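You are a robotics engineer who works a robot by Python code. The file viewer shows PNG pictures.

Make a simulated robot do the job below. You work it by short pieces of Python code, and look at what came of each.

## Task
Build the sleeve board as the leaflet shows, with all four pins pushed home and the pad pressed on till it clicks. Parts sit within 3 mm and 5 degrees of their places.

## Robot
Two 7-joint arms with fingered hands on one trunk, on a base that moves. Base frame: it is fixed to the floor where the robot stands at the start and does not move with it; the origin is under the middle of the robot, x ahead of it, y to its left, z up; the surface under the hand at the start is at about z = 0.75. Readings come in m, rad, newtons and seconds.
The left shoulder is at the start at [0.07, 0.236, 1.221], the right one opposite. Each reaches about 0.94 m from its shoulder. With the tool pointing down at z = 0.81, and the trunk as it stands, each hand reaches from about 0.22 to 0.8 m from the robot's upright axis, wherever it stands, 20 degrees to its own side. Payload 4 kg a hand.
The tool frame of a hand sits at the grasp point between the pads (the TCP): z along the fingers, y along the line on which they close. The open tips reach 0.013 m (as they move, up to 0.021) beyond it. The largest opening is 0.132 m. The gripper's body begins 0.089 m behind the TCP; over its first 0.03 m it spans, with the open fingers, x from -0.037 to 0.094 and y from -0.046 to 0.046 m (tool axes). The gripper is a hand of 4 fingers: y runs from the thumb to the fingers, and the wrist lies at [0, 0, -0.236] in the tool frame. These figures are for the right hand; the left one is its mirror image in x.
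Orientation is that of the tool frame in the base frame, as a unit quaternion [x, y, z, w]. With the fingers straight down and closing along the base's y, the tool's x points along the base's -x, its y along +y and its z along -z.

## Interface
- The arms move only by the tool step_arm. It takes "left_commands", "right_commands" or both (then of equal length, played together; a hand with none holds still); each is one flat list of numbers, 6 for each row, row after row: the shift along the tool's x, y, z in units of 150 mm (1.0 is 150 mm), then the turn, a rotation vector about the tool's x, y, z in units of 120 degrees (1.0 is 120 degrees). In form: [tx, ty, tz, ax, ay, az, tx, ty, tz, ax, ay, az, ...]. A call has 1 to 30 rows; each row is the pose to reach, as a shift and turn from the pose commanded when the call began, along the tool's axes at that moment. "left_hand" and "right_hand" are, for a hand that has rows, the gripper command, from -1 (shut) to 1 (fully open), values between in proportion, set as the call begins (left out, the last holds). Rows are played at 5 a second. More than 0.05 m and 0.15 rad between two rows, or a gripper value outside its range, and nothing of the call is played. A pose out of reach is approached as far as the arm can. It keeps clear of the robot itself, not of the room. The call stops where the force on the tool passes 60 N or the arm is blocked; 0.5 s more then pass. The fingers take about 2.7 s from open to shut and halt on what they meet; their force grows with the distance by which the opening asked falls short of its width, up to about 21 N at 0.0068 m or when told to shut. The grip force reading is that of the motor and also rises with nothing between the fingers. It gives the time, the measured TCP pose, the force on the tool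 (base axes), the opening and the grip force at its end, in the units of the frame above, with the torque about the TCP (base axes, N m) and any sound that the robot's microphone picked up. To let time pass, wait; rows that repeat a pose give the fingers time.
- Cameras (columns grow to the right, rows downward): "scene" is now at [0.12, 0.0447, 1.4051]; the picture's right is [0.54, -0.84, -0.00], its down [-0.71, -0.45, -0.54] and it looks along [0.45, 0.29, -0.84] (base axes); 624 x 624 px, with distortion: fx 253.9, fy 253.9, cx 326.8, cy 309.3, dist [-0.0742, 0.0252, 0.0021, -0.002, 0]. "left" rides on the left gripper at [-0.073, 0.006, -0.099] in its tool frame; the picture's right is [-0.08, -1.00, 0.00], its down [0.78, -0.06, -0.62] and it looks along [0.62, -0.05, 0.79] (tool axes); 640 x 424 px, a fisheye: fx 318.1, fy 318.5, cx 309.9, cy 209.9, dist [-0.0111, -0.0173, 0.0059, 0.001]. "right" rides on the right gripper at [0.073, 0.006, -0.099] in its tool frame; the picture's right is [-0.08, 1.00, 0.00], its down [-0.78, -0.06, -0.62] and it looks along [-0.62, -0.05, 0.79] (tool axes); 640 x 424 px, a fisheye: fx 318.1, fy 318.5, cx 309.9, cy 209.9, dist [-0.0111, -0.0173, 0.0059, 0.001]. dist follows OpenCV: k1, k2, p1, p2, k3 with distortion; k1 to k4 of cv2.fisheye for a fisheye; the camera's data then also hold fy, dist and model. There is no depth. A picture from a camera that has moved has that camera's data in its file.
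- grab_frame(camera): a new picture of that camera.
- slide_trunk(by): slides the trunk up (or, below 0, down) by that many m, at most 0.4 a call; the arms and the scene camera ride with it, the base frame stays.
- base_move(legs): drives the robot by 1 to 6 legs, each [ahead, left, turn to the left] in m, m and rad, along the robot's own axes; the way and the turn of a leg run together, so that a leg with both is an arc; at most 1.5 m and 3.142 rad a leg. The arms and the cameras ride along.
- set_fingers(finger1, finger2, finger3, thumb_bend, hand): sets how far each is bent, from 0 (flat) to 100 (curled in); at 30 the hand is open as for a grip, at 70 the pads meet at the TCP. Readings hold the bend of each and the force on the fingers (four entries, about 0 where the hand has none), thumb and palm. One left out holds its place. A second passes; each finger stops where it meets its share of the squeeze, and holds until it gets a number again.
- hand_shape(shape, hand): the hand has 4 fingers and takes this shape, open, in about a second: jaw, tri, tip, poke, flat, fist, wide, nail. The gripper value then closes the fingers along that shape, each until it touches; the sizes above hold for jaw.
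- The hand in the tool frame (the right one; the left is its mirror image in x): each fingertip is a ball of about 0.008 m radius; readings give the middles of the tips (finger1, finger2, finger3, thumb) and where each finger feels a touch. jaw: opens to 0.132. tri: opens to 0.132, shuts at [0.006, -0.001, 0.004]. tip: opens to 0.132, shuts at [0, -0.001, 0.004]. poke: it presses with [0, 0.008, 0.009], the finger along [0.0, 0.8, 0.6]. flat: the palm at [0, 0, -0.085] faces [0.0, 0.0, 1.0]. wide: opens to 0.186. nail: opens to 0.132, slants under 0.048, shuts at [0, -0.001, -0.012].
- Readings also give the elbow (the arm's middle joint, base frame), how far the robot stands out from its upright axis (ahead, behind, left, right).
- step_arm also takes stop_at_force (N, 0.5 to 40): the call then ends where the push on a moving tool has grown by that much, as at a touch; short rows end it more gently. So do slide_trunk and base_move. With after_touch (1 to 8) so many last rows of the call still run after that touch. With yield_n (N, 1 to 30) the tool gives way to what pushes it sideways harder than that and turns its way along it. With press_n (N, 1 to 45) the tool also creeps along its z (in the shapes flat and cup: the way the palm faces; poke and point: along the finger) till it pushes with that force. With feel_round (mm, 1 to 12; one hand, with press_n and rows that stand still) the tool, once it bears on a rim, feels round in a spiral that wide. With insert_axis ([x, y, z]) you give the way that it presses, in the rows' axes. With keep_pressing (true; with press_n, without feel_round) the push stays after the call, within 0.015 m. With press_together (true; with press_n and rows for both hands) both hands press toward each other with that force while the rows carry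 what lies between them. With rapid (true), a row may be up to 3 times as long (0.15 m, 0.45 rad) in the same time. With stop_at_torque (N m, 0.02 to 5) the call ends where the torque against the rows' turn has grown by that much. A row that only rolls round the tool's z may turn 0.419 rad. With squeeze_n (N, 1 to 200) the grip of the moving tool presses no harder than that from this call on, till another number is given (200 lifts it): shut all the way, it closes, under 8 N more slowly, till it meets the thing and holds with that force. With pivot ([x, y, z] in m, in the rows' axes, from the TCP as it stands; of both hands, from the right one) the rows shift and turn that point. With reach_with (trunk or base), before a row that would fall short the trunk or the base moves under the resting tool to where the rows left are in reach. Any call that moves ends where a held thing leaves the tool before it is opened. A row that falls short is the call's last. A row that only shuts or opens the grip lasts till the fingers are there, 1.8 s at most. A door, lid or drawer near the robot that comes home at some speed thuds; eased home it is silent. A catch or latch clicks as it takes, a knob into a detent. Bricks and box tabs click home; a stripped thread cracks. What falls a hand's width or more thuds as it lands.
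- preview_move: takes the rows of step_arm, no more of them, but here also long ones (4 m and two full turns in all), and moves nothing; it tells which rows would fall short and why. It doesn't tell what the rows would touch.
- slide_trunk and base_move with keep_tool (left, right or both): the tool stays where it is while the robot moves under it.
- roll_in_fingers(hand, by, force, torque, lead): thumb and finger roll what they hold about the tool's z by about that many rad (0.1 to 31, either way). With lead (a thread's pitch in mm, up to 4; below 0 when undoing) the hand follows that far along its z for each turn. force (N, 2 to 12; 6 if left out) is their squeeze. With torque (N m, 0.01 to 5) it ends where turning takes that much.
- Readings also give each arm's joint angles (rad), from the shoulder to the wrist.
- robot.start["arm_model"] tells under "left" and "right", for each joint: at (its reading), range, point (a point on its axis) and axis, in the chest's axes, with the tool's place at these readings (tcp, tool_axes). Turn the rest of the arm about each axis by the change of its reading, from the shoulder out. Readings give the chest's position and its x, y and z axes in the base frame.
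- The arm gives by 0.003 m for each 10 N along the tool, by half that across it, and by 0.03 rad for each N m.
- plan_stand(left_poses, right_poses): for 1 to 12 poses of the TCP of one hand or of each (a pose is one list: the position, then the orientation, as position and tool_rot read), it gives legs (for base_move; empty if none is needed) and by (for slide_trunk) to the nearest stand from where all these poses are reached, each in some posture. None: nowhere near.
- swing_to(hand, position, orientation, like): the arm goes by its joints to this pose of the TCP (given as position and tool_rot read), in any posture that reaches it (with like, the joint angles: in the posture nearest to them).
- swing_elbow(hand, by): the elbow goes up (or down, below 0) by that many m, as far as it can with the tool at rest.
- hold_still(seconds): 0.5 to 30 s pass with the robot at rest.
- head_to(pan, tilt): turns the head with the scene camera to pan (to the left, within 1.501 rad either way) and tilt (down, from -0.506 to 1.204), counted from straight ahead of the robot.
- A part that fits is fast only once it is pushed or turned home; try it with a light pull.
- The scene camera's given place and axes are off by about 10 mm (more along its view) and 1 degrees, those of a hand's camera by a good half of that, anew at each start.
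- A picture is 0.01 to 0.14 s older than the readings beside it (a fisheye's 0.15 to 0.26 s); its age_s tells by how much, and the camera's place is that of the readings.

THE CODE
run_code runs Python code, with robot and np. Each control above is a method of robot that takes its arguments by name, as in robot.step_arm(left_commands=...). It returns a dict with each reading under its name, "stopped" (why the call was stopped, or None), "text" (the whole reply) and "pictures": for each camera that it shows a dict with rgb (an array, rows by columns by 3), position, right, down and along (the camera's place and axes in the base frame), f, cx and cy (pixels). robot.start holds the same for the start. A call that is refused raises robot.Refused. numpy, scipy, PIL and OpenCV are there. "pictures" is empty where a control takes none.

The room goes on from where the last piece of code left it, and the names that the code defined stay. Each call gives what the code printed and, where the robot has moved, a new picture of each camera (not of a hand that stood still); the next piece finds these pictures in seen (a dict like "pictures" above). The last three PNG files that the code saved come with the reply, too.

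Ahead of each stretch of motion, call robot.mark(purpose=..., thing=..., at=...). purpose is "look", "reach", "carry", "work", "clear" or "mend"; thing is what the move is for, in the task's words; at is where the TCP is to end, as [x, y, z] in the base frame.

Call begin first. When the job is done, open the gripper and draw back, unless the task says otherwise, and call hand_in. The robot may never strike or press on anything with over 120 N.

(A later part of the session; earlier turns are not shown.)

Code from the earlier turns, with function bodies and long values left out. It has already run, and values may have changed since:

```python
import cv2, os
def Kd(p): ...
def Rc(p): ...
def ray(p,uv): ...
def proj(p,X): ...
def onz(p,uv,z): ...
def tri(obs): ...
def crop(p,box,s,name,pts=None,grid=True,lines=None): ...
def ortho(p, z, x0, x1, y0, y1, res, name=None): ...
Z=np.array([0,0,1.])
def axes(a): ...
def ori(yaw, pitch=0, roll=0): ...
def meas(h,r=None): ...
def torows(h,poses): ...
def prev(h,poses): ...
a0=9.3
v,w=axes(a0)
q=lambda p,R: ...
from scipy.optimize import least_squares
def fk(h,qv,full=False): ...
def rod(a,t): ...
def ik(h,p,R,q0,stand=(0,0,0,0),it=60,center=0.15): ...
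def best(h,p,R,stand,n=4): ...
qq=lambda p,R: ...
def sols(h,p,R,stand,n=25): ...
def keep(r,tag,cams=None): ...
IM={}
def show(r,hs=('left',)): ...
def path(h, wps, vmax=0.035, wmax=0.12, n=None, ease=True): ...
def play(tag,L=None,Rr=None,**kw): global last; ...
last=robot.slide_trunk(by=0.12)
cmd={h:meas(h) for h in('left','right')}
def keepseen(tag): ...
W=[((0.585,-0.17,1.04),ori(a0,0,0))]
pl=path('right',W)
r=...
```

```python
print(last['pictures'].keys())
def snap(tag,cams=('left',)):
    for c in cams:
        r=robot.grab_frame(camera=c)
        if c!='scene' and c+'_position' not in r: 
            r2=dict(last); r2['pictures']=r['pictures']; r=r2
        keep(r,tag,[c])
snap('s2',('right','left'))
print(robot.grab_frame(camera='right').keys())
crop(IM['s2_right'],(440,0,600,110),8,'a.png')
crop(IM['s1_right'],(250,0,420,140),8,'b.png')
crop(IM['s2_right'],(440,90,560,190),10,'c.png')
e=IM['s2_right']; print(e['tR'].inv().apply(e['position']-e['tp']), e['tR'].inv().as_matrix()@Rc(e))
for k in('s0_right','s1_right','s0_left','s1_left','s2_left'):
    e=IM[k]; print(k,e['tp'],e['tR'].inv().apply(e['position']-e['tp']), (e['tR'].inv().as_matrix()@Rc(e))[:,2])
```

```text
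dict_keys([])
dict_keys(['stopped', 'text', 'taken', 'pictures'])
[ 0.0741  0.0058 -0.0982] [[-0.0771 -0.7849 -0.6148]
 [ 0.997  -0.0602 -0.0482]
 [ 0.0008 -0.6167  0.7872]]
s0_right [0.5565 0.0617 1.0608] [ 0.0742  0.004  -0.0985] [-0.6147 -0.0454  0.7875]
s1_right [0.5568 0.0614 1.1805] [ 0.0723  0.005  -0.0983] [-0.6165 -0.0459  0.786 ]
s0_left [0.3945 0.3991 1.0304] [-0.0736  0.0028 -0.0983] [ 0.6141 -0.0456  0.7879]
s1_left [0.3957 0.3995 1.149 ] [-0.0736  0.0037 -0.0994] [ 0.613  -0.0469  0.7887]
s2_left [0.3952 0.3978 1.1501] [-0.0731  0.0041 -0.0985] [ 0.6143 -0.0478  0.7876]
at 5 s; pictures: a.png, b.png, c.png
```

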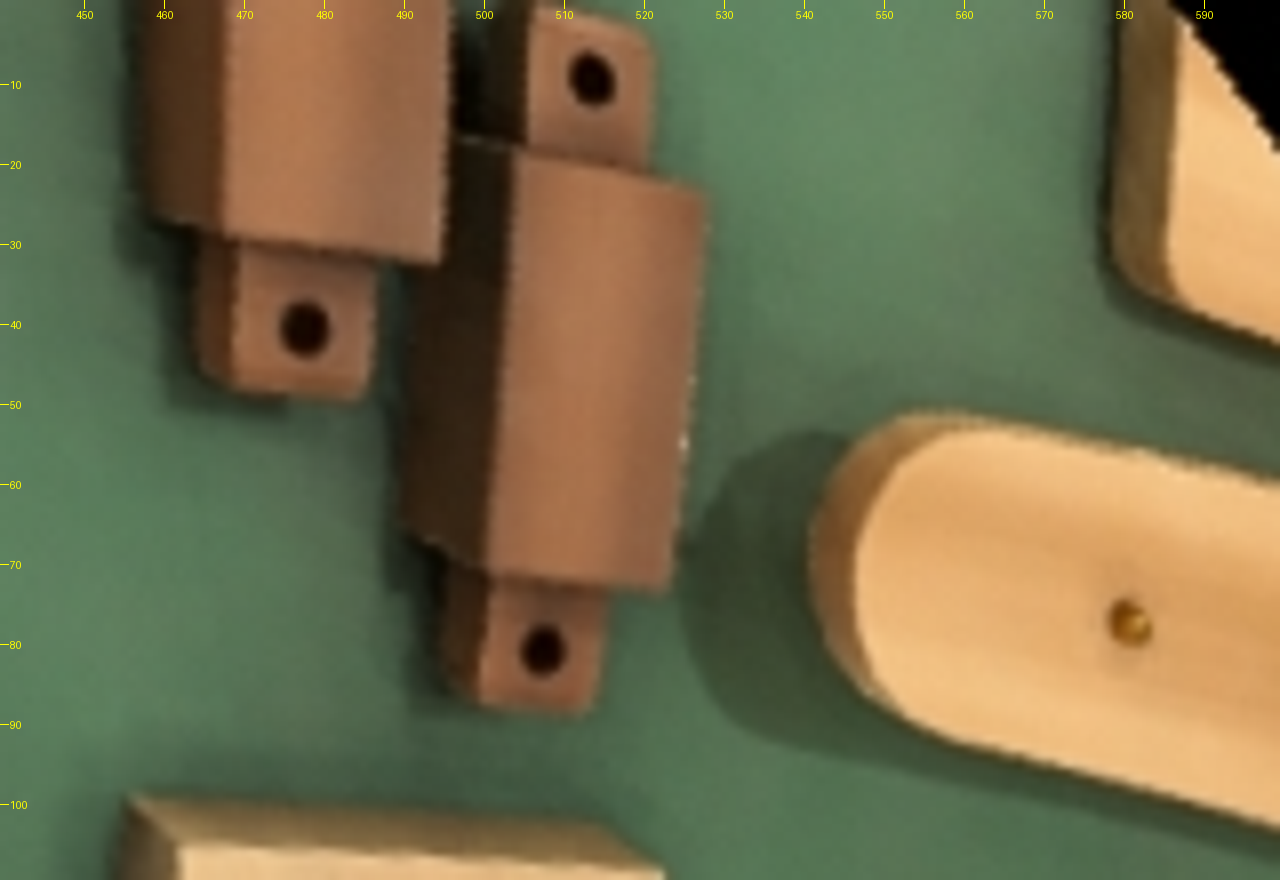

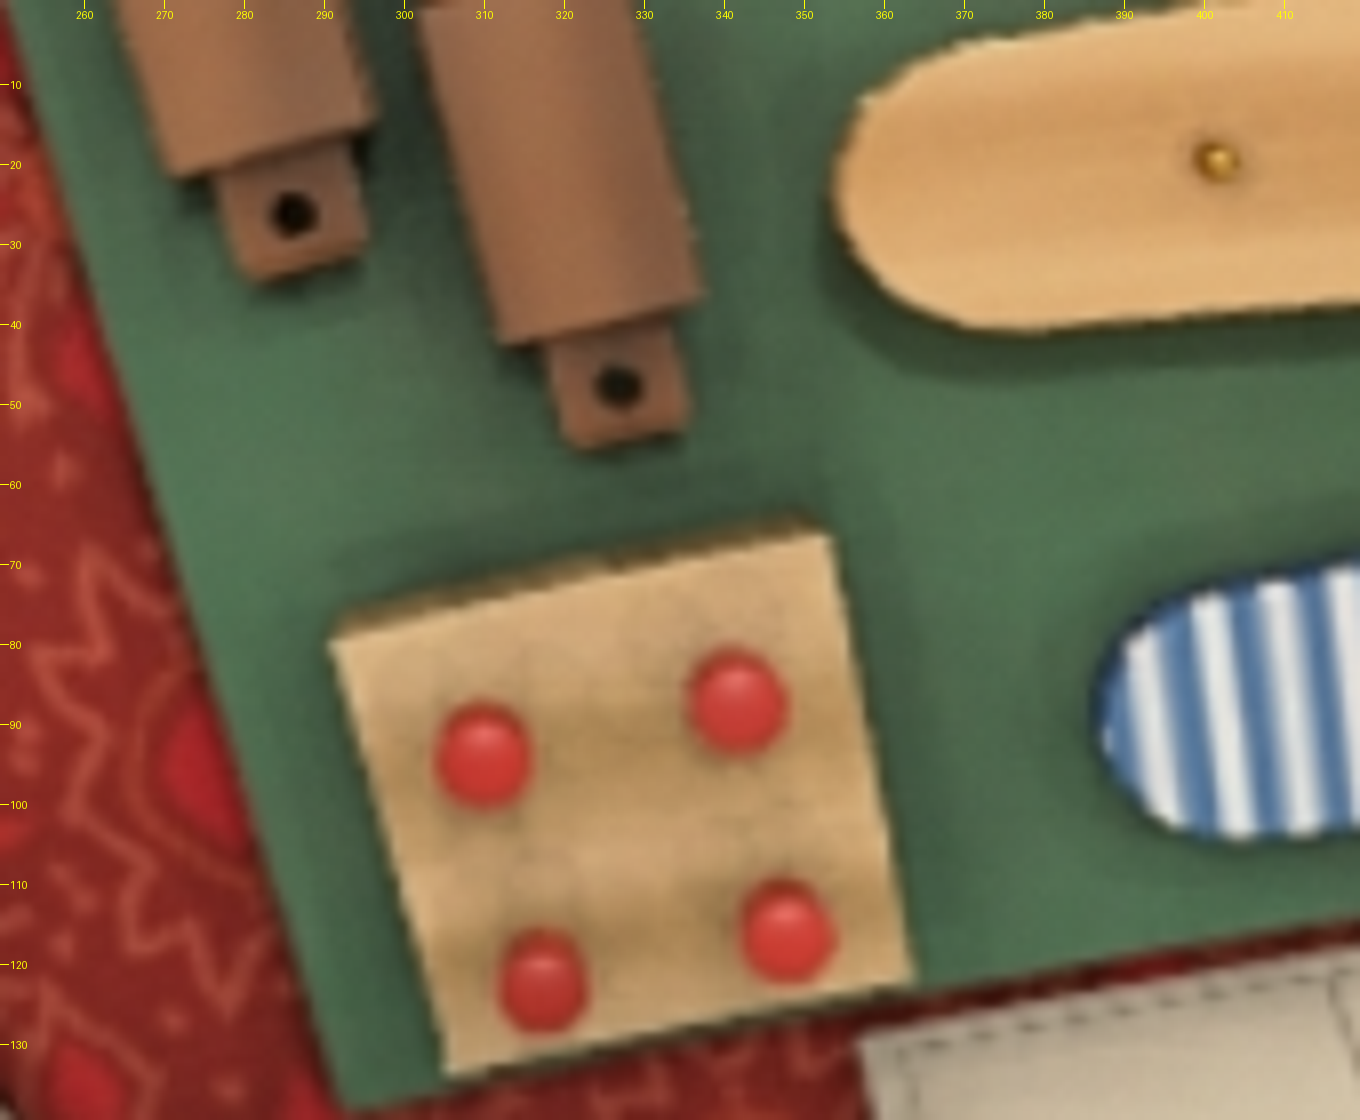

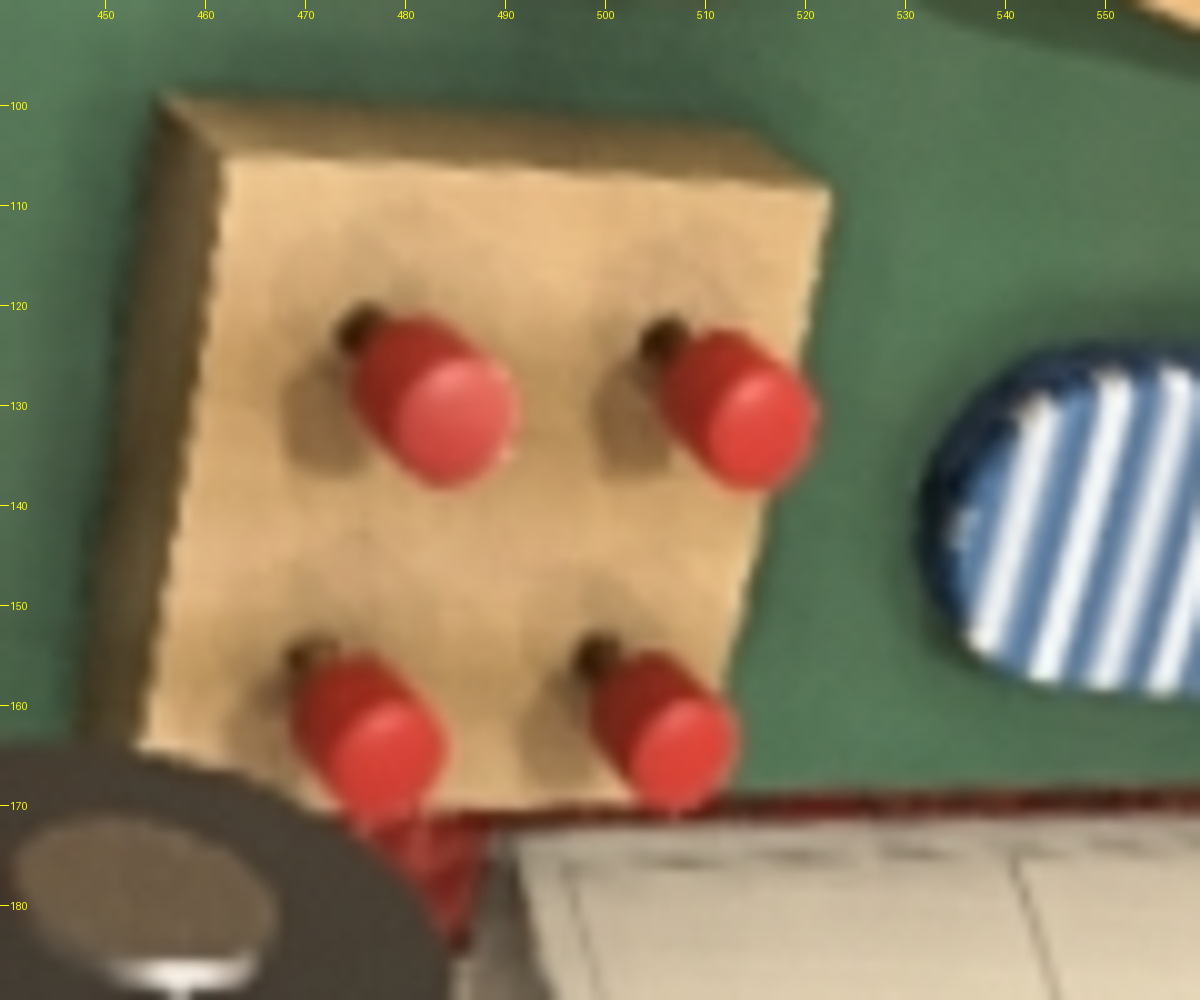

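```python
for k in('s0_left','s1_left','s2_left'): print(IM[k]['position'],IM[k]['along'])
CAL={c:np.zeros(6) for c in('scene','left','right')}
def cal(e,c=None):
    c=CAL[e['cam']] if c is None else c
    R=Rc(e); o=dict(e); o['position']=e['position']+R@c[:3]; R2=R@cv2.Rodrigues(c[3:])[0]
    o['right'],o['down'],o['along']=R2.T; return o
OBS={}
def ob(name,**kw):
    OBS.setdefault(name,{}).update(kw)
ob('m1',s0_scene=(240.4,291.2),s0_left=(212.3,96.9)); ob('m2',s0_scene=(263.3,299.6),s0_left=(287.8,87.1))
ob('bBL',s0_scene=(235,282.3),s0_left=(178,83.8)); ob('bFL',s0_scene=(226.3,293.3),s0_left=(186.4,120.6)); ob('bFR',s0_scene=(270.5,309.7),s0_left=(323.8,104.2)); ob('bBR',s0_scene=(277.3,297.8),s0_left=(321,63.2))
def blob(e,uv,r=5):
    g=e['rgb'].astype(float).sum(2); u,v_=int(round(uv[0])),int(round(uv[1]))
    y0=max(v_-r,0); x0=max(u-r,0)
    s=g[y0:v_+r+1,x0:u+r+1]; lo=s.min(); hi=np.percentile(s,70)
    from scipy import ndimage as ni
    wt=np.clip((hi-s)/(hi-lo)-0.35,0,0.4); lab,n=ni.label(wt>0); wt*=lab==lab[v_-y0,u-x0]
    cy,cx=ni.center_of_mass(wt); return (round(cx+x0,2),round(cy+y0,2))
def obb(name,r=5,**kw):
    o={k:blob(IM[k],uv,3 if 'scene' in k else r) for k,uv in kw.items()}; print(name,o); ob(name,**o)
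obb('Afar',s0_scene=(393.5,309.3),s0_right=(331.6,62.3),s1_right=(326.8,47.7),s2_right=(507.4,80.7))
obb('Anear',s0_scene=(384.5,336.5),s0_left=(561.9,59.9),s2_right=(513.4,9.3))
obb('Bfar',s0_scene=(406.6,328.4),s0_right=(278.6,34.3),s0_left=(589,33.7),s1_right=(286.2,26.2),s2_right=(477.6,40.4))
obb('Bnear',s0_scene=(398,358.6),s0_left=(579.4,96.8),s1_left=(535.7,72))
ob('stud2',s0_scene=(354,299),s0_right=(429.8,27.8),s1_right=(401.8,19.6),s2_right=(581.2,77.6))
ob('hNL',s0_scene=(386.5,296),s0_right=(365,86),s1_right=(353.2,66.2),s2_right=(522.7,108.3))
ob('hNR',s0_scene=(418.5,306.8),s0_right=(285.6,103),s1_right=(290.6,79.8),s2_right=(462,105))
ob('hFR',s0_right=(304.6,169.2),s1_right=(305.3,133.8),s2_right=(453.2,164.2))
ob('hFL',s0_right=(376,154.8),s1_right=(363.8,122.2))
ob('matFR',s0_scene=(431.5,287.2),s0_right=(288.8,172.4),s1_right=(292.6,138.2))
ob('matNR',s0_scene=(408,385),s0_left=(581.5,123),s1_left=(542.5,95.3))
ob('A_FR',s0_right=(312.2,56),s1_right=(311.6,42.7),s2_right=(500,70.8),s0_scene=(398.8,314.3))
ob('A_FL',s0_right=(345.6,48.8),s1_right=(337.4,36.6),s2_right=(523.2,73.2),s0_scene=(386.2,310.2))
ob('A_NR',s2_right=(503.6,18.2),s0_left=(575.8,53.6),s1_right=(301.8,0.8),s0_scene=(392.6,334.2))
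ob('A_NL',s2_right=(528.2,23.4),s0_left=(556.8,49.6),s0_scene=(379.8,329.8))
ob('B_FR',s0_right=(258,28.6),s1_right=(270.4,21.8),s2_right=(467,29.2),s0_left=(599.2,47.6),s0_scene=(412.8,333.7))
ob('B_FL',s0_right=(292,19.8),s1_right=(296.6,14.8),s2_right=(494.6,32.6),s0_left=(582.4,41.2),s0_scene=(399.4,329.3))
ob('B_NR',s0_left=(592,91),s0_scene=(406.8,355.5)); ob('B_NL',s0_left=(576.8,87.4),s0_scene=(393.4,350.6))
ob('pNR',s2_right=(485.3,131.6),s0_right=(309.8,123.8),s1_right=(309.9,94.3))
ob('pNL',s2_right=(515.8,132.6),s0_right=(350.8,115.4),s1_right=(342,87.8))
ob('pFR',s2_right=(478.3,165.8),s0_right=(319,158.8),s1_right=(317.4,123))
ob('pFL',s2_right=(507.9,165),s0_right=(358,150.8),s1_right=(348,116.6))
PT={}
def ba(verbose=True,extra=None,names=None):
    names=names or [n for n in OBS if len(OBS[n])>=2]
    X0=[tri([(cal(IM[k]),uv) for k,uv in OBS[n].items()])[0] for n in names]
    ims=sorted({k for n in names for k in OBS[n]})
    cams=['scene','left','right']
    sig={'scene':np.r_[.008,.008,.012,[.015]*3],'left':np.r_[.004,.004,.006,[.008]*3],'right':np.r_[.004,.004,.006,[.008]*3]}
    idx={k:[(i,OBS[n][k]) for i,n in enumerate(names) if k in OBS[n]] for k in ims}
    def f(x,det=False):
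        C={c:x[6*i:6*i+6] for i,c in enumerate(cams)}; D=x[18:18+6*len(ims)].reshape(-1,6); X=x[18+6*len(ims):].reshape(-1,3)
        out=[C[c]/sig[c] for c in cams]+[(D/np.r_[[PS]*3,[RS]*3]).ravel()]; dd={}
        for j,k in enumerate(ims):
            e=cal(IM[k],C[IM[k]['cam']]+D[j]); r=proj(e,X[[i for i,_ in idx[k]]])-np.array([uv for _,uv in idx[k]])
            out.append(r.ravel()/0.5); dd[k]=r
        if extra: out.append(extra(dict(zip(names,X)),C))
        return dd if det else np.concatenate(out)
    x0=np.r_[np.concatenate([CAL[c] for c in cams]),np.zeros(6*len(ims)),np.ravel(X0)]
    s=least_squares(f,x0,x_scale=0.001,loss='soft_l1',f_scale=2)
    cov=np.linalg.inv(s.jac.T@s.jac); sd=np.sqrt(np.diag(cov))
    for i,c in enumerate(cams):
        CAL[c]=s.x[6*i:6*i+6]; print(c,np.round(CAL[c]*1000,1),'+-',np.round(sd[6*i:6*i+6]*1000,1))
    X=s.x[18+6*len(ims):].reshape(-1,3); SD=sd[18+6*len(ims):].reshape(-1,3)
    for j,k in enumerate(ims): IM[k]['D']=s.x[18+6*j:24+6*j]
    for n,x,d in zip(names,X,SD):
        PT[n]=x
        if verbose is True or (verbose and any(n.startswith(s_) for s_ in verbose)): print(n,x,'vw',np.round([x@v,x@w],4),'+-',np.round(d*1000,1))
    dd=f(s.x,True)
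    for k in ims:
        bad=[(names[i],np.round(r,1)) for (i,_),r in zip(idx[k],dd[k]) if np.abs(r).max()>1.2]
        print(k,'rms',round(np.sqrt((dd[k]**2).mean()),2),np.round(IM[k]['D']*1000,1),bad)
PS,RS=0.0004,0.0012
ba()
```

```text
[0.4681 0.4023 1.1287] [-0.6141 -0.0488 -0.7878]
[0.4695 0.4036 1.2482] [-0.6146 -0.0501 -0.7873]
[0.4685 0.4023 1.2484] [-0.6159 -0.0509 -0.7862]
Afar {'s0_scene': (np.float64(393.5), np.float64(309.49)), 's0_right': (np.float64(331.81), np.float64(62.19)), 's1_right': (np.float64(326.92), np.float64(47.83)), 's2_right': (np.float64(507.41), np.float64(80.74))}
Anear {'s0_scene': (np.float64(384.63), np.float64(336.63)), 's0_left': (np.float64(561.99), np.float64(60.13)), 's2_right': (np.float64(513.52), np.float64(9.54))}
Bfar {'s0_scene': (np.float64(406.84), np.float64(328.59)), 's0_right': (np.float64(278.6), np.float64(34.29)), 's0_left': (np.float64(589.03), np.float64(34.01)), 's1_right': (np.float64(286.23), np.float64(26.28)), 's2_right': (np.float64(477.67), np.float64(40.61))}
Bnear {'s0_scene': (np.float64(398.04), np.float64(358.63)), 's0_left': (np.float64(579.49), np.float64(97.08)), 's1_left': (np.float64(535.94), np.float64(72.25))}
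scene [  3.9  -1.8 -11.5  -6.4   1.4   7.9] +- [5.3 6.2 5.3 8.5 6.6 6.1]
left [-0.   0.3 10.3 -7.8 -2.1  1.3] +- [3.2 3.4 4.8 6.9 5.8 5.9]
right [ 1.5  2.9  0.9  6.2 -3.1 -3.6] +- [3.2 3.7 4.  5.7 3.7 4. ]
m1 [0.3569 0.4952 0.8099] vw [0.4323 0.4311] +- [4.3 4.1 6.2]
m2 [0.3697 0.4168 0.8105] vw [0.4322 0.3516] +- [4.1 3.5 5.6]
bBL [0.3728 0.5325 0.8108] vw [0.4539 0.4653] +- [4.3 4.6 6.6]
bFL [0.3291 0.5276 0.8086] vw [0.41   0.4675] +- [4.5 4.5 6.3]
bFR [0.3534 0.3791 0.8091] vw [0.4101 0.317 ] +- [4.1 3.4 5.3]
bBR [0.3968 0.3861 0.81  ] vw [0.4539 0.3169] +- [4.  3.3 5.4]
Afar [0.5618 0.0856 0.7768] vw [ 0.5683 -0.0063] +- [3.7 3.3 4.6]
Anear [0.4652 0.0696 0.778 ] vw [ 0.4704 -0.0064] +- [3.8 3.4 4.4]
Bfar [0.5219 0.0264 0.7777] vw [ 0.5193 -0.0583] +- [3.7 3.4 4.4]
Bnear [0.4255 0.011  0.7787] vw [ 0.4217 -0.0579] +- [3.9 3.8 4.7]
stud2 [0.5148 0.197  0.8043] vw [0.5399 0.1112] +- [3.7 3.3 4.7]
hNL [0.5935 0.1248 0.7783] vw [0.6059 0.0272] +- [3.6 3.3 4.7]
hNR [0.6098 0.0252 0.7787] vw [ 0.6058 -0.0737] +- [3.6 3.3 4.6]
hFR [0.7055 0.0408 0.7809] vw [ 0.7028 -0.0738] +- [3.5 3.2 4.9]
hFL [0.6947 0.1414 0.7722] vw [0.7085 0.0273] +- [ 5.7  3.6 10.4]
matFR [0.7245 0.0154 0.7562] vw [ 0.7174 -0.1018] +- [4.6 3.3 7.6]
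matNR [ 0.3838 -0.0425  0.7557] vw [ 0.3719 -0.104 ] +- [4.1 4.  5. ]
A_FR [0.5507 0.0632 0.7861] vw [ 0.5537 -0.0266] +- [3.6 3.3 4.5]
A_FL [0.5439 0.1022 0.7848] vw [0.5533 0.013 ] +- [3.7 3.3 4.6]
A_NR [0.4827 0.0531 0.7845] vw [ 0.4849 -0.0256] +- [3.7 3.4 4.4]
A_NL [0.4756 0.0913 0.7853] vw [0.4841 0.0132] +- [3.7 3.4 4.4]
B_FR [0.5113 0.0047 0.7855] vw [ 0.5053 -0.078 ] +- [3.7 3.4 4.4]
B_FL [0.505  0.044  0.7841] vw [ 0.5055 -0.0382] +- [3.7 3.4 4.4]
B_NR [ 0.4433 -0.0053  0.7856] vw [ 0.4366 -0.0769] +- [3.9 3.8 4.6]
B_NL [0.4377 0.031  0.7847] vw [ 0.437  -0.0402] +- [3.8 3.7 4.6]
pNR [0.6297 0.0543 0.8057] vw [ 0.6302 -0.0482] +- [3.5 3.2 4.6]
pNL [0.6218 0.1036 0.8059] vw [0.6304 0.0017] +- [3.5 3.2 4.7]
pFR [0.6792 0.0623 0.8048] vw [ 0.6803 -0.0483] +- [3.5 3.2 4.8]
pFL [0.6709 0.1118 0.8047] vw [0.6801 0.0019] +- [3.5 3.2 4.8]
s0_left rms 0.15 [-0.  -0.1  0.   0.4 -0.  -0.5] []
s0_right rms 0.19 [ 0.   0.3  0.1 -1.   0.   0.3] []
s0_scene rms 0.23 [ 0. -0. -0. -0.  0.  0.] []
s1_left rms 0.25 [ 0.   0.1  0.  -0.6 -0.   0.5] []
s1_right rms 0.2 [-0.1 -0.2 -0.1  1.4 -0.1 -0.3] []
s2_right rms 1.16 [ 0.  -0.   0.  -0.1 -0.  -0. ] [('hFR', array([-0.2,  6.6]))]
at 5 s; pictures: none, as the robot has not moved
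```

```python
del OBS['hFR']['s2_right']
def VW(a,b,z): return a*v+b*w+z*Z
def vw(p): p=np.array(p); return np.array([p@v,p@w,p[2]])
e=cal(IM['s2_right'])
for uv in[(546,70),(552,57),(560,53),(556,91),(598,59.5),(598,102)]: print(vw(onz(e,uv,0.80)))
pH=VW(0.44,-0.058,0.88); RH=ori(a0+180,-12)
qa,e_,m,el=ik('left',pH,RH,[0.3,-0.05,-0.6,1.6,0.4,-1.8,-1.1],(0,0,0,0.12)); print(qa,e_,m,el)
q0=np.array(last['left_joint angles'])
for s in np.linspace(0,1,11):
    t,Rm,pts,_=fk('left',q0*(1-s)+qa*s,True); o=np.array([0.007,0.004,1.338]); print(np.round(t+o,2),np.round(Rm[:,2],2),'elbow',np.round(pts[3]+o,2),'wrist',np.round(pts[5]+o,2))
S0,S1=cal(IM['s0_scene']),cal(IM['s1_scene'])
print('leaflet top',tri([(S0,(302,154.5)),(S1,(302.5,188))]),tri([(S0,(431,182)),(S1,(418,216))]))
```

```text
[0.5405 0.041  0.8   ]
[0.5211 0.0491 0.8   ]
[0.513  0.0635 0.8   ]
[0.5673 0.0667 0.8   ]
[0.5065 0.1497 0.8   ]
[0.5722 0.1697 0.8   ]
[ 0.2273  0.1422 -0.8706  1.91    0.3236 -1.8548 -0.8515] 1.9407206773495994e-16 0.1523576743068631 [0.1721 0.2639 1.0055]
[0.39 0.4  1.15] [ 0.01  0.   -1.  ] elbow [0.14 0.52 1.53] wrist [0.39 0.4  1.39]
[0.45 0.4  1.11] [ 0.24 -0.12 -0.96] elbow [0.12 0.56 1.47] wrist [0.39 0.43 1.34]
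[0.5  0.4  1.08] [ 0.45 -0.19 -0.87] elbow [0.11 0.58 1.4 ] wrist [0.39 0.44 1.29]
[0.54 0.39 1.05] [ 0.62 -0.18 -0.76] elbow [0.1  0.58 1.33] wrist [0.4  0.44 1.23]
[0.57 0.38 1.02] [ 0.73 -0.12 -0.67] elbow [0.1  0.58 1.26] wrist [0.4  0.41 1.18]
[0.59 0.37 0.98] [ 0.78 -0.02 -0.62] elbow [0.11 0.55 1.19] wrist [0.41 0.37 1.13]
[0.59 0.33 0.94] [ 0.77  0.08 -0.64] elbow [0.12 0.51 1.13] wrist [0.41 0.32 1.09]
[0.58 0.28 0.9 ] [ 0.69  0.14 -0.71] elbow [0.13 0.46 1.08] wrist [0.42 0.25 1.07]
[0.55 0.21 0.88] [ 0.56  0.16 -0.81] elbow [0.14 0.4  1.04] wrist [0.42 0.17 1.07]
[0.5  0.11 0.86] [ 0.4   0.11 -0.91] elbow [0.16 0.33 1.02] wrist [0.41 0.09 1.08]
[0.44 0.01 0.88] [ 0.21  0.03 -0.98] elbow [0.17 0.26 1.01] wrist [0.4  0.01 1.11]
leaflet top (array([0.7989, 0.5691, 1.0029]), [array([-1.2, -0. ]), array([1.1, 0. ])]) (array([0.8631, 0.1546, 1.0092]), [array([-0.7, -0.2]), array([0.6, 0.2])])
at 5 s; pictures: none, as the robot has not moved
```

```python
robot.mark(purpose='reach',thing='post',at=[float(x) for x in pH])
last=robot.swing_to(hand='left',position=[float(x) for x in pH],orientation=[float(x) for x in RH.as_quat()],like=[float(x) for x in qa])
cmd['left']=(pH,RH); show(last); print(last['left_elbow'],last['chest position'])
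snap('s3',('left',))
crop(IM['s3_left'],(200,0,460,240),5,'a.png')
```

```text
t 10.7 stopped None sound None
left [0.4437 0.0134 0.8801] err [ 0.1 -0.5  0.1] [-0.04 -0.21  0.04] F [-0.1, 0.4, -0.3] T [0.0, 0.01, -0.01] gap 0.1321 gf 0.0 
  q [0.225, 0.152, -0.867, 1.918, 0.319, -1.848, -0.848] ff [0.1, 0.0, 0.0, 0.0, 0.0, 0.0]
[0.1678, 0.2632, 1.0058] [0.0041, 0.0001, 1.3405]
at 11 s; pictures: scene, left, a.png
```

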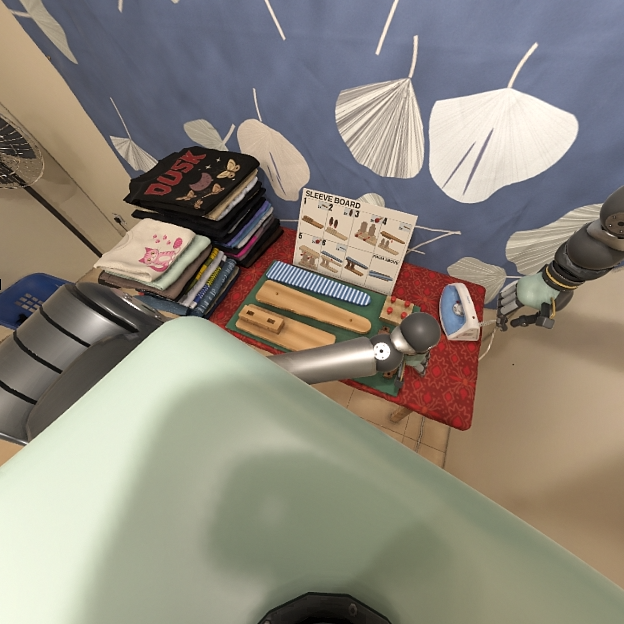

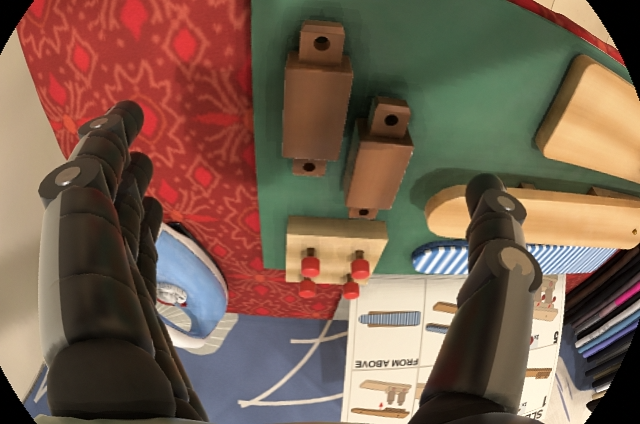

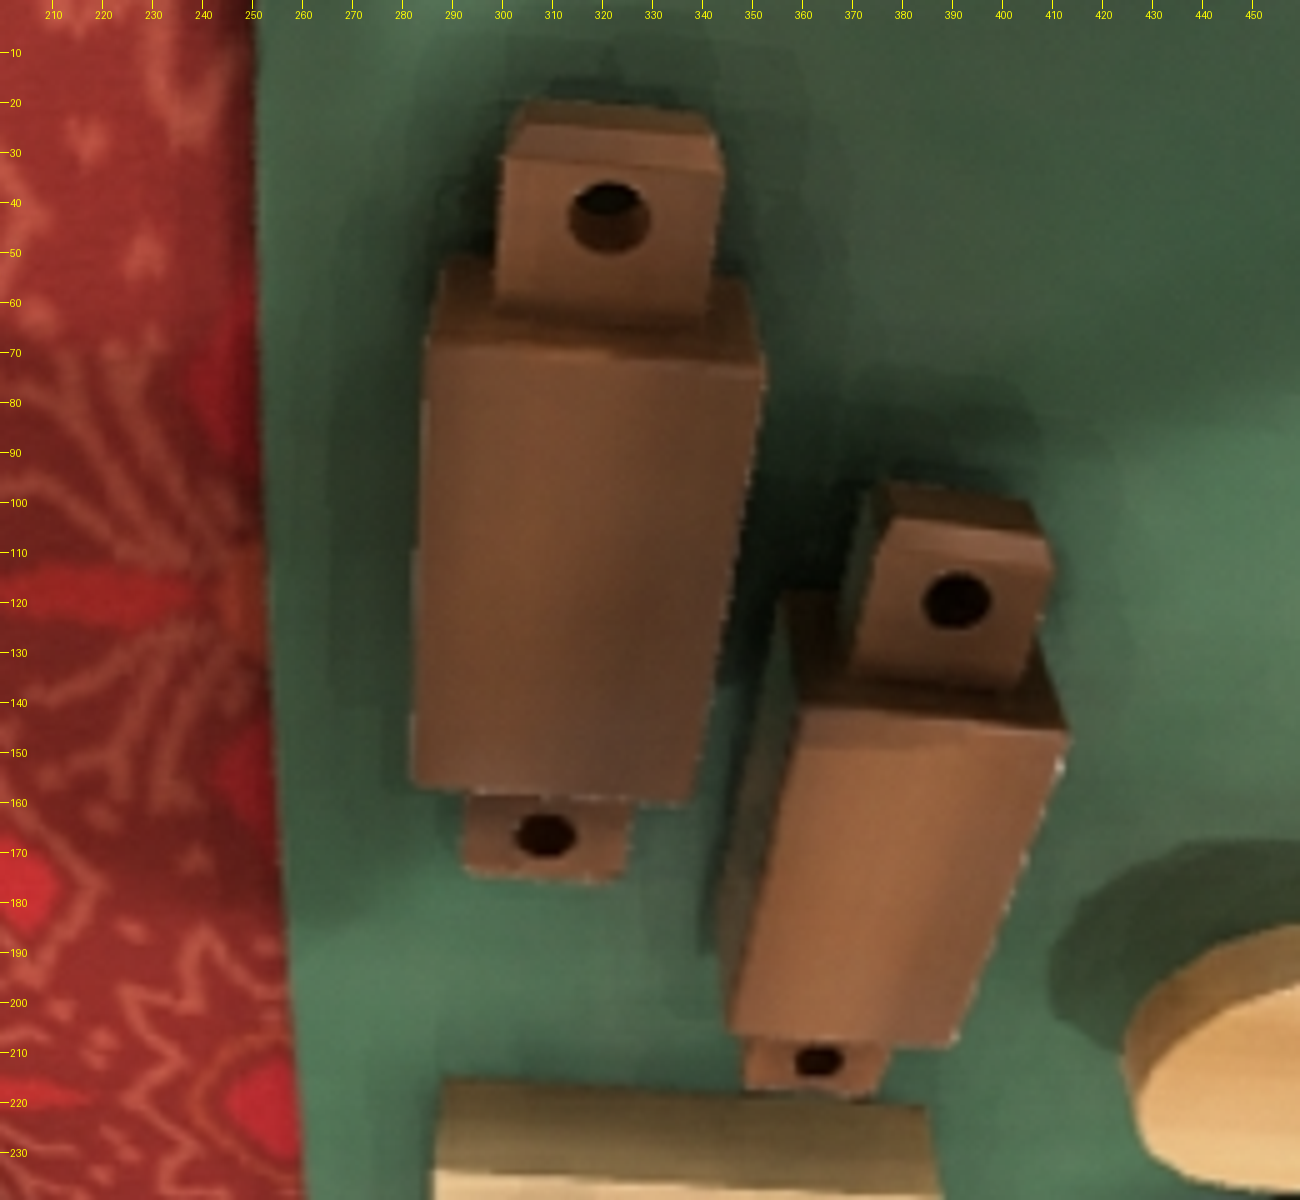

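```python
obb('Bnear',r=12,s3_left=(321.3,43)); OBS['Bnear']['s3_left']=(321.3,43.0)
obb('Anear',r=10,s3_left=(390.8,119.6)); obb('Bfar',r=9,s3_left=(308.6,166.6)); obb('Afar',r=6,s3_left=(363.2,211.7))
ob('B_NR',s3_left=(285.2,68.2)); ob('B_NL',s3_left=(352.6,72.6)); ob('B_FR',s3_left=(281.6,156.8)); ob('B_FL',s3_left=(337.6,160.4))
ob('A_NR',s3_left=(359.6,141)); ob('A_NL',s3_left=(413.2,145.6)); ob('A_FR',s3_left=(345.4,206.2)); ob('A_FL',s3_left=(390.4,209.4))
ob('hNR',s3_left=(286.2,233.4))
ba()
crop(IM['s3_left'],(420,150,640,290),6,'a.png')
crop(IM['s3_left'],(270,205,400,305),10,'b.png')
e=IM['s3_left']; tips=[e['tp']+e['tR'].apply(t) for t in last['left_fingertips']]
crop(cal(e),(60,80,540,260),3,'c.png',pts=tips)
print(proj(cal(e),np.array(tips)),proj(e,np.array(tips)))
```

```text
Bnear {'s3_left': (np.float64(321.33), np.float64(43.11))}
Anear {'s3_left': (np.float64(390.91), np.float64(119.97))}
Bfar {'s3_left': (np.float64(308.58), np.float64(166.37))}
Afar {'s3_left': (np.float64(363.2), np.float64(211.75))}
scene [ 0.7 -0.3 -8.1 -3.6  4.2  8.6] +- [4.3 5.7 4.3 7.8 5.5 5.5]
left [-0.5  1.1 12.6 -1.8 -3.5  2.6] +- [1.8 2.7 3.  5.  4.2 4.1]
right [ 4.2  2.2 -0.   5.4 -4.9 -3.3] +- [2.  2.5 3.7 4.8 3.6 3.2]
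m1 [0.3576 0.4953 0.81  ] vw [0.4329 0.431 ] +- [1.7 2.  5.4]
m2 [0.3701 0.4173 0.8106] vw [0.4327 0.352 ] +- [1.4 1.3 5. ]
bBL [0.3734 0.5323 0.811 ] vw [0.4545 0.4649] +- [1.8 2.5 5.7]
bFL [0.3299 0.5275 0.8085] vw [0.4108 0.4672] +- [2.  2.4 5.4]
bFR [0.3539 0.3799 0.8091] vw [0.4106 0.3177] +- [1.4 1.1 4.7]
bBR [0.397  0.3867 0.8102] vw [0.4542 0.3175] +- [1.2 1.1 4.8]
Afar [0.5612 0.0875 0.7777] vw [ 0.568  -0.0044] +- [1.3 1.2 3.9]
Anear [0.4647 0.0718 0.7784] vw [ 0.4702 -0.0043] +- [1.1 1.1 3.9]
Bfar [0.5211 0.0284 0.778 ] vw [ 0.5189 -0.0562] +- [1.3 1.2 3.8]
Bnear [0.4249 0.0131 0.7783] vw [ 0.4215 -0.0557] +- [1.3 1.3 4. ]
stud2 [0.5144 0.1991 0.8044] vw [0.5398 0.1133] +- [1.2 1.4 4.2]
hNL [0.593  0.1268 0.7785] vw [0.6057 0.0293] +- [1.3 1.3 4.2]
hNR [0.6091 0.0272 0.779 ] vw [ 0.6055 -0.0716] +- [1.4 1.3 3.9]
hFR [0.7071 0.0424 0.7792] vw [ 0.7047 -0.0724] +- [4.9 1.6 9.9]
hFL [0.6944 0.1433 0.7723] vw [0.7084 0.0292] +- [ 4.7  2.1 10.2]
matFR [0.7243 0.0171 0.7559] vw [ 0.7175 -0.1002] +- [3.6 1.7 7.1]
matNR [ 0.3837 -0.0399  0.7555] vw [ 0.3722 -0.1014] +- [1.6 2.  4.4]
A_FR [0.5501 0.0659 0.7854] vw [ 0.5535 -0.0238] +- [1.3 1.3 3.9]
A_FL [0.5432 0.1043 0.7859] vw [0.5529 0.0151] +- [1.2 1.2 3.9]
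A_NR [0.4825 0.0549 0.7855] vw [ 0.4851 -0.0238] +- [1.2 1.2 3.8]
A_NL [0.4755 0.0926 0.7856] vw [0.4842 0.0145] +- [1.1 1.  3.9]
B_FR [0.5105 0.0066 0.7853] vw [ 0.5048 -0.0759] +- [1.3 1.3 3.8]
B_FL [0.5044 0.0459 0.7845] vw [ 0.5052 -0.0362] +- [1.2 1.2 3.8]
B_NR [ 0.4427 -0.0036  0.7851] vw [ 0.4363 -0.0751] +- [1.4 1.3 4. ]
B_NL [0.4361 0.0345 0.785 ] vw [ 0.4359 -0.0365] +- [1.2 1.2 4. ]
pNR [0.6291 0.0563 0.806 ] vw [ 0.6299 -0.0461] +- [1.4 1.3 4.1]
pNL [0.6213 0.1056 0.8061] vw [0.6302 0.0038] +- [1.4 1.3 4.1]
pFR [0.6786 0.0642 0.8051] vw [ 0.68   -0.0463] +- [1.5 1.4 4.2]
pFL [0.6704 0.1137 0.805 ] vw [0.6799 0.0039] +- [1.5 1.4 4.2]
s0_left rms 0.22 [ 0.  -0.1 -0.1  0.6  0.3 -0.5] []
s0_right rms 0.19 [ 0.   0.3  0.1 -1.2 -0.1  0.2] []
s0_scene rms 0.26 [ 0.  -0.  -0.  -0.   0.   0.1] []
s1_left rms 0.27 [ 0.   0.2  0.1 -0.9 -0.2  0.7] []
s1_right rms 0.22 [-0.1 -0.2 -0.2  1.3 -0.  -0.4] []
s2_right rms 0.28 [ 0.1 -0.   0.1  0.   0.   0.2] []
s3_left rms 0.23 [-0.  -0.1  0.1  0.2 -0.1 -0.1] []
[[115.421  129.8817]
 [129.0842 182.0505]
 [140.159  222.135 ]
 [490.1545 203.8151]] [[130.021  139.3776]
 [141.7558 186.8382]
 [151.0816 223.5878]
 [474.3086 207.5974]]
at 11 s; pictures: a.png, b.png, c.png
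```

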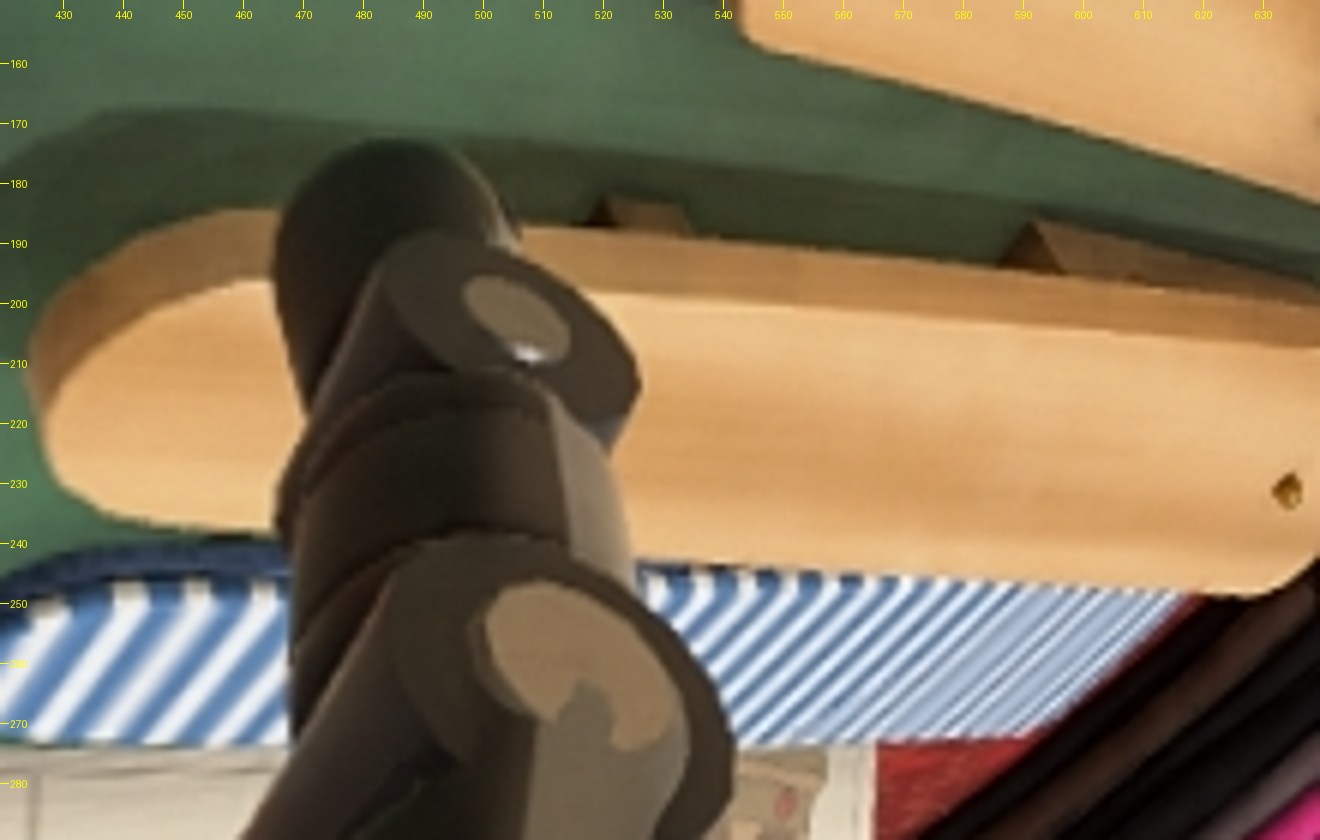

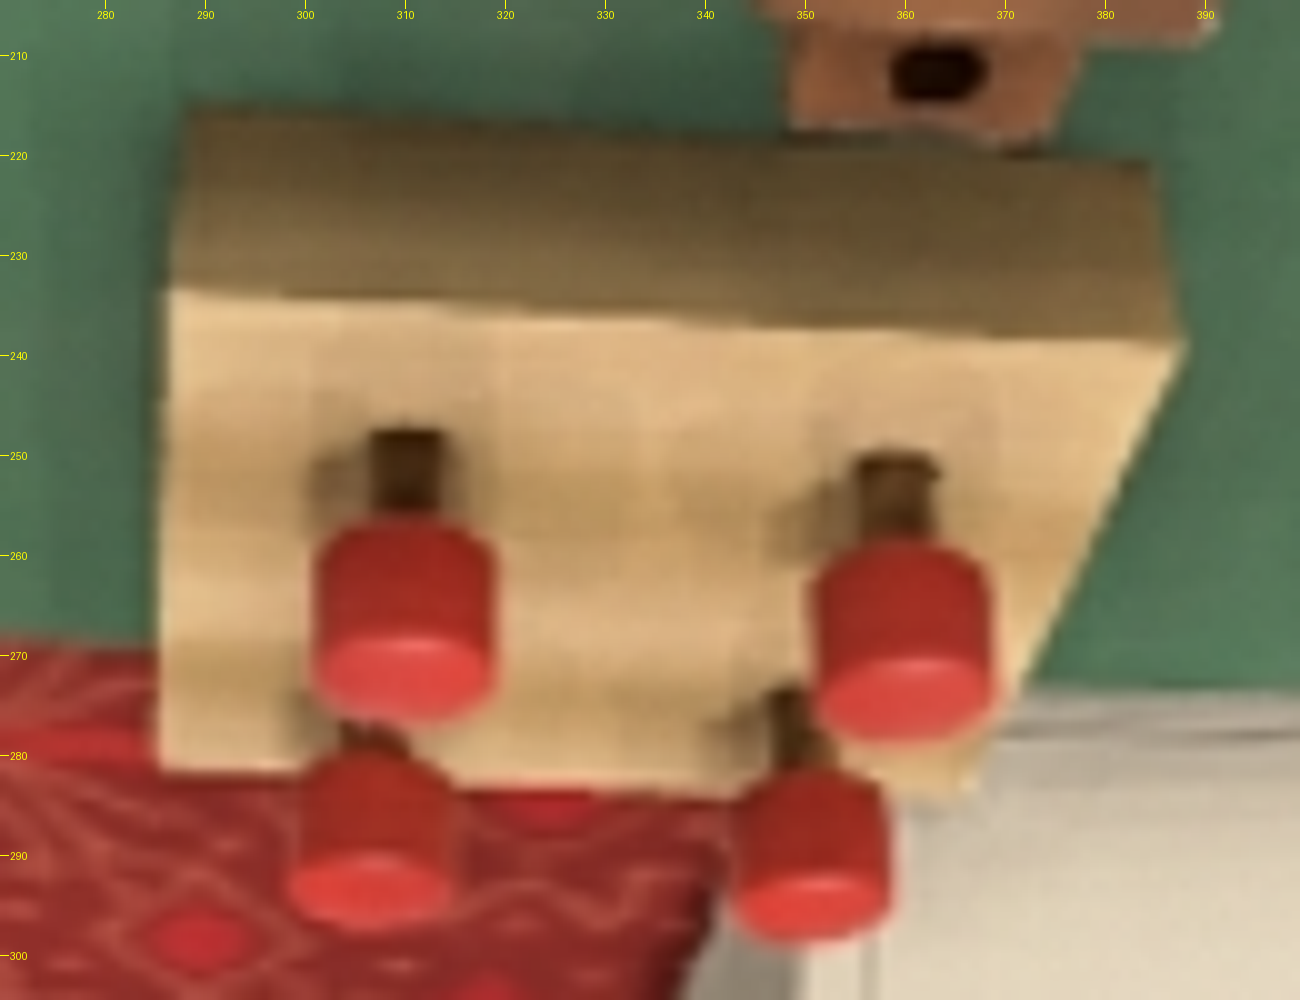

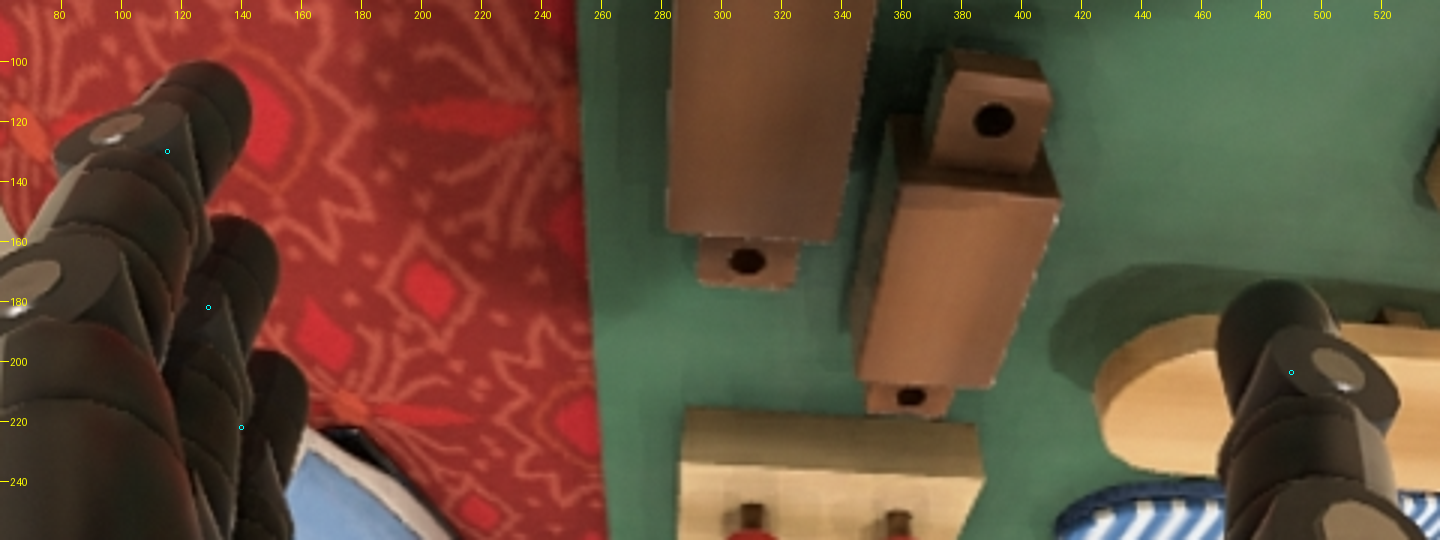

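```python
from scipy import ndimage as ni
def fitball(e,c,r0,a1,a2,dbg=False):
    g=e['rgb'].astype(float)
    for it in range(3):
        pts=[]
        for a in np.radians(np.linspace(a1,a2,25)):
            rs=np.arange(r0-6,r0+6,0.1); xs=c[0]+rs*np.cos(a); ys=c[1]-rs*np.sin(a)
            pr=np.stack([ni.map_coordinates(g[...,k],[ys,xs],order=1) for k in range(3)],1)
            gr=np.linalg.norm(ni.gaussian_filter1d(pr,5,axis=0,order=1),axis=1); j=gr.argmax(); pts.append((xs[j],ys[j]))
        D=ray(e,pts); n=np.linalg.lstsq(D,np.ones(len(D)),rcond=None)[0]
        res=np.arccos(np.clip(D@n/np.linalg.norm(n),-1,1)); ok=np.abs(res-np.median(res))<0.004
        n=np.linalg.lstsq(D[ok],np.ones(ok.sum()),rcond=None)[0]
        ang=np.arccos(1/np.linalg.norm(n)); d=n/np.linalg.norm(n); c=proj(e,e['position']+d*0.1); r0=ang*e['f']
    return c,ang,ok.sum()
TIP={}
for k in('s0_left','s1_left','s3_left'):
    e=IM[k]
    print(k,[ (np.round(c,1),round(a,4),n) for c,a,n in [fitball(e,(124,119),19,-40,130),fitball(e,(135,169),17,-40,100),fitball(e,(146,211),15,-30,90),fitball(e,(484,192),19,40,190)]])
for k in('s0_right','s1_right'):
    e=IM[k]
    print(k,[ (np.round(c,1),round(a,4),n) for c,a,n in [fitball(e,(483,134),19,50,220),fitball(e,(472,182),17,80,220),fitball(e,(462,222),15,90,210),fitball(e,(148,202),19,-10,140)]])
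```

```text
s0_left [(array([124.2, 119.7]), np.float64(0.0586), np.int64(25)), (array([134.3, 170.3]), np.float64(0.0582), np.int64(25)), (array([146.3, 213.1]), np.float64(0.0522), np.int64(25)), (array([485.4, 195. ]), np.float64(0.0679), np.int64(21))]
s1_left [(array([125. , 121.5]), np.float64(0.0638), np.int64(13)), (array([133.1, 170.6]), np.float64(0.0619), np.int64(22)), (array([146.5, 212.9]), np.float64(0.0517), np.int64(25)), (array([484.1, 191.9]), np.float64(0.0627), np.int64(15))]
s3_left [(array([125.6, 119. ]), np.float64(0.0569), np.int64(25)), (array([134.4, 170.2]), np.float64(0.0581), np.int64(25)), (array([146.4, 213. ]), np.float64(0.0518), np.int64(25)), (array([485.3, 194.5]), np.float64(0.065), np.int64(25))]
s0_right [(array([481.5, 133.9]), np.float64(0.0559), np.int64(23)), (array([470.8, 180.4]), np.float64(0.0512), np.int64(15)), (array([462.7, 220.6]), np.float64(0.0506), np.int64(23)), (array([147.2, 203.7]), np.float64(0.0605), np.int64(24))]
s1_right [(array([481.8, 136. ]), np.float64(0.0618), np.int64(15)), (array([472.4, 181.2]), np.float64(0.0542), np.int64(25)), (array([462.5, 220.6]), np.float64(0.0501), np.int64(25)), (array([147.2, 203.4]), np.float64(0.0592), np.int64(24))]
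at 11 s; pictures: none, as the robot has not moved
```

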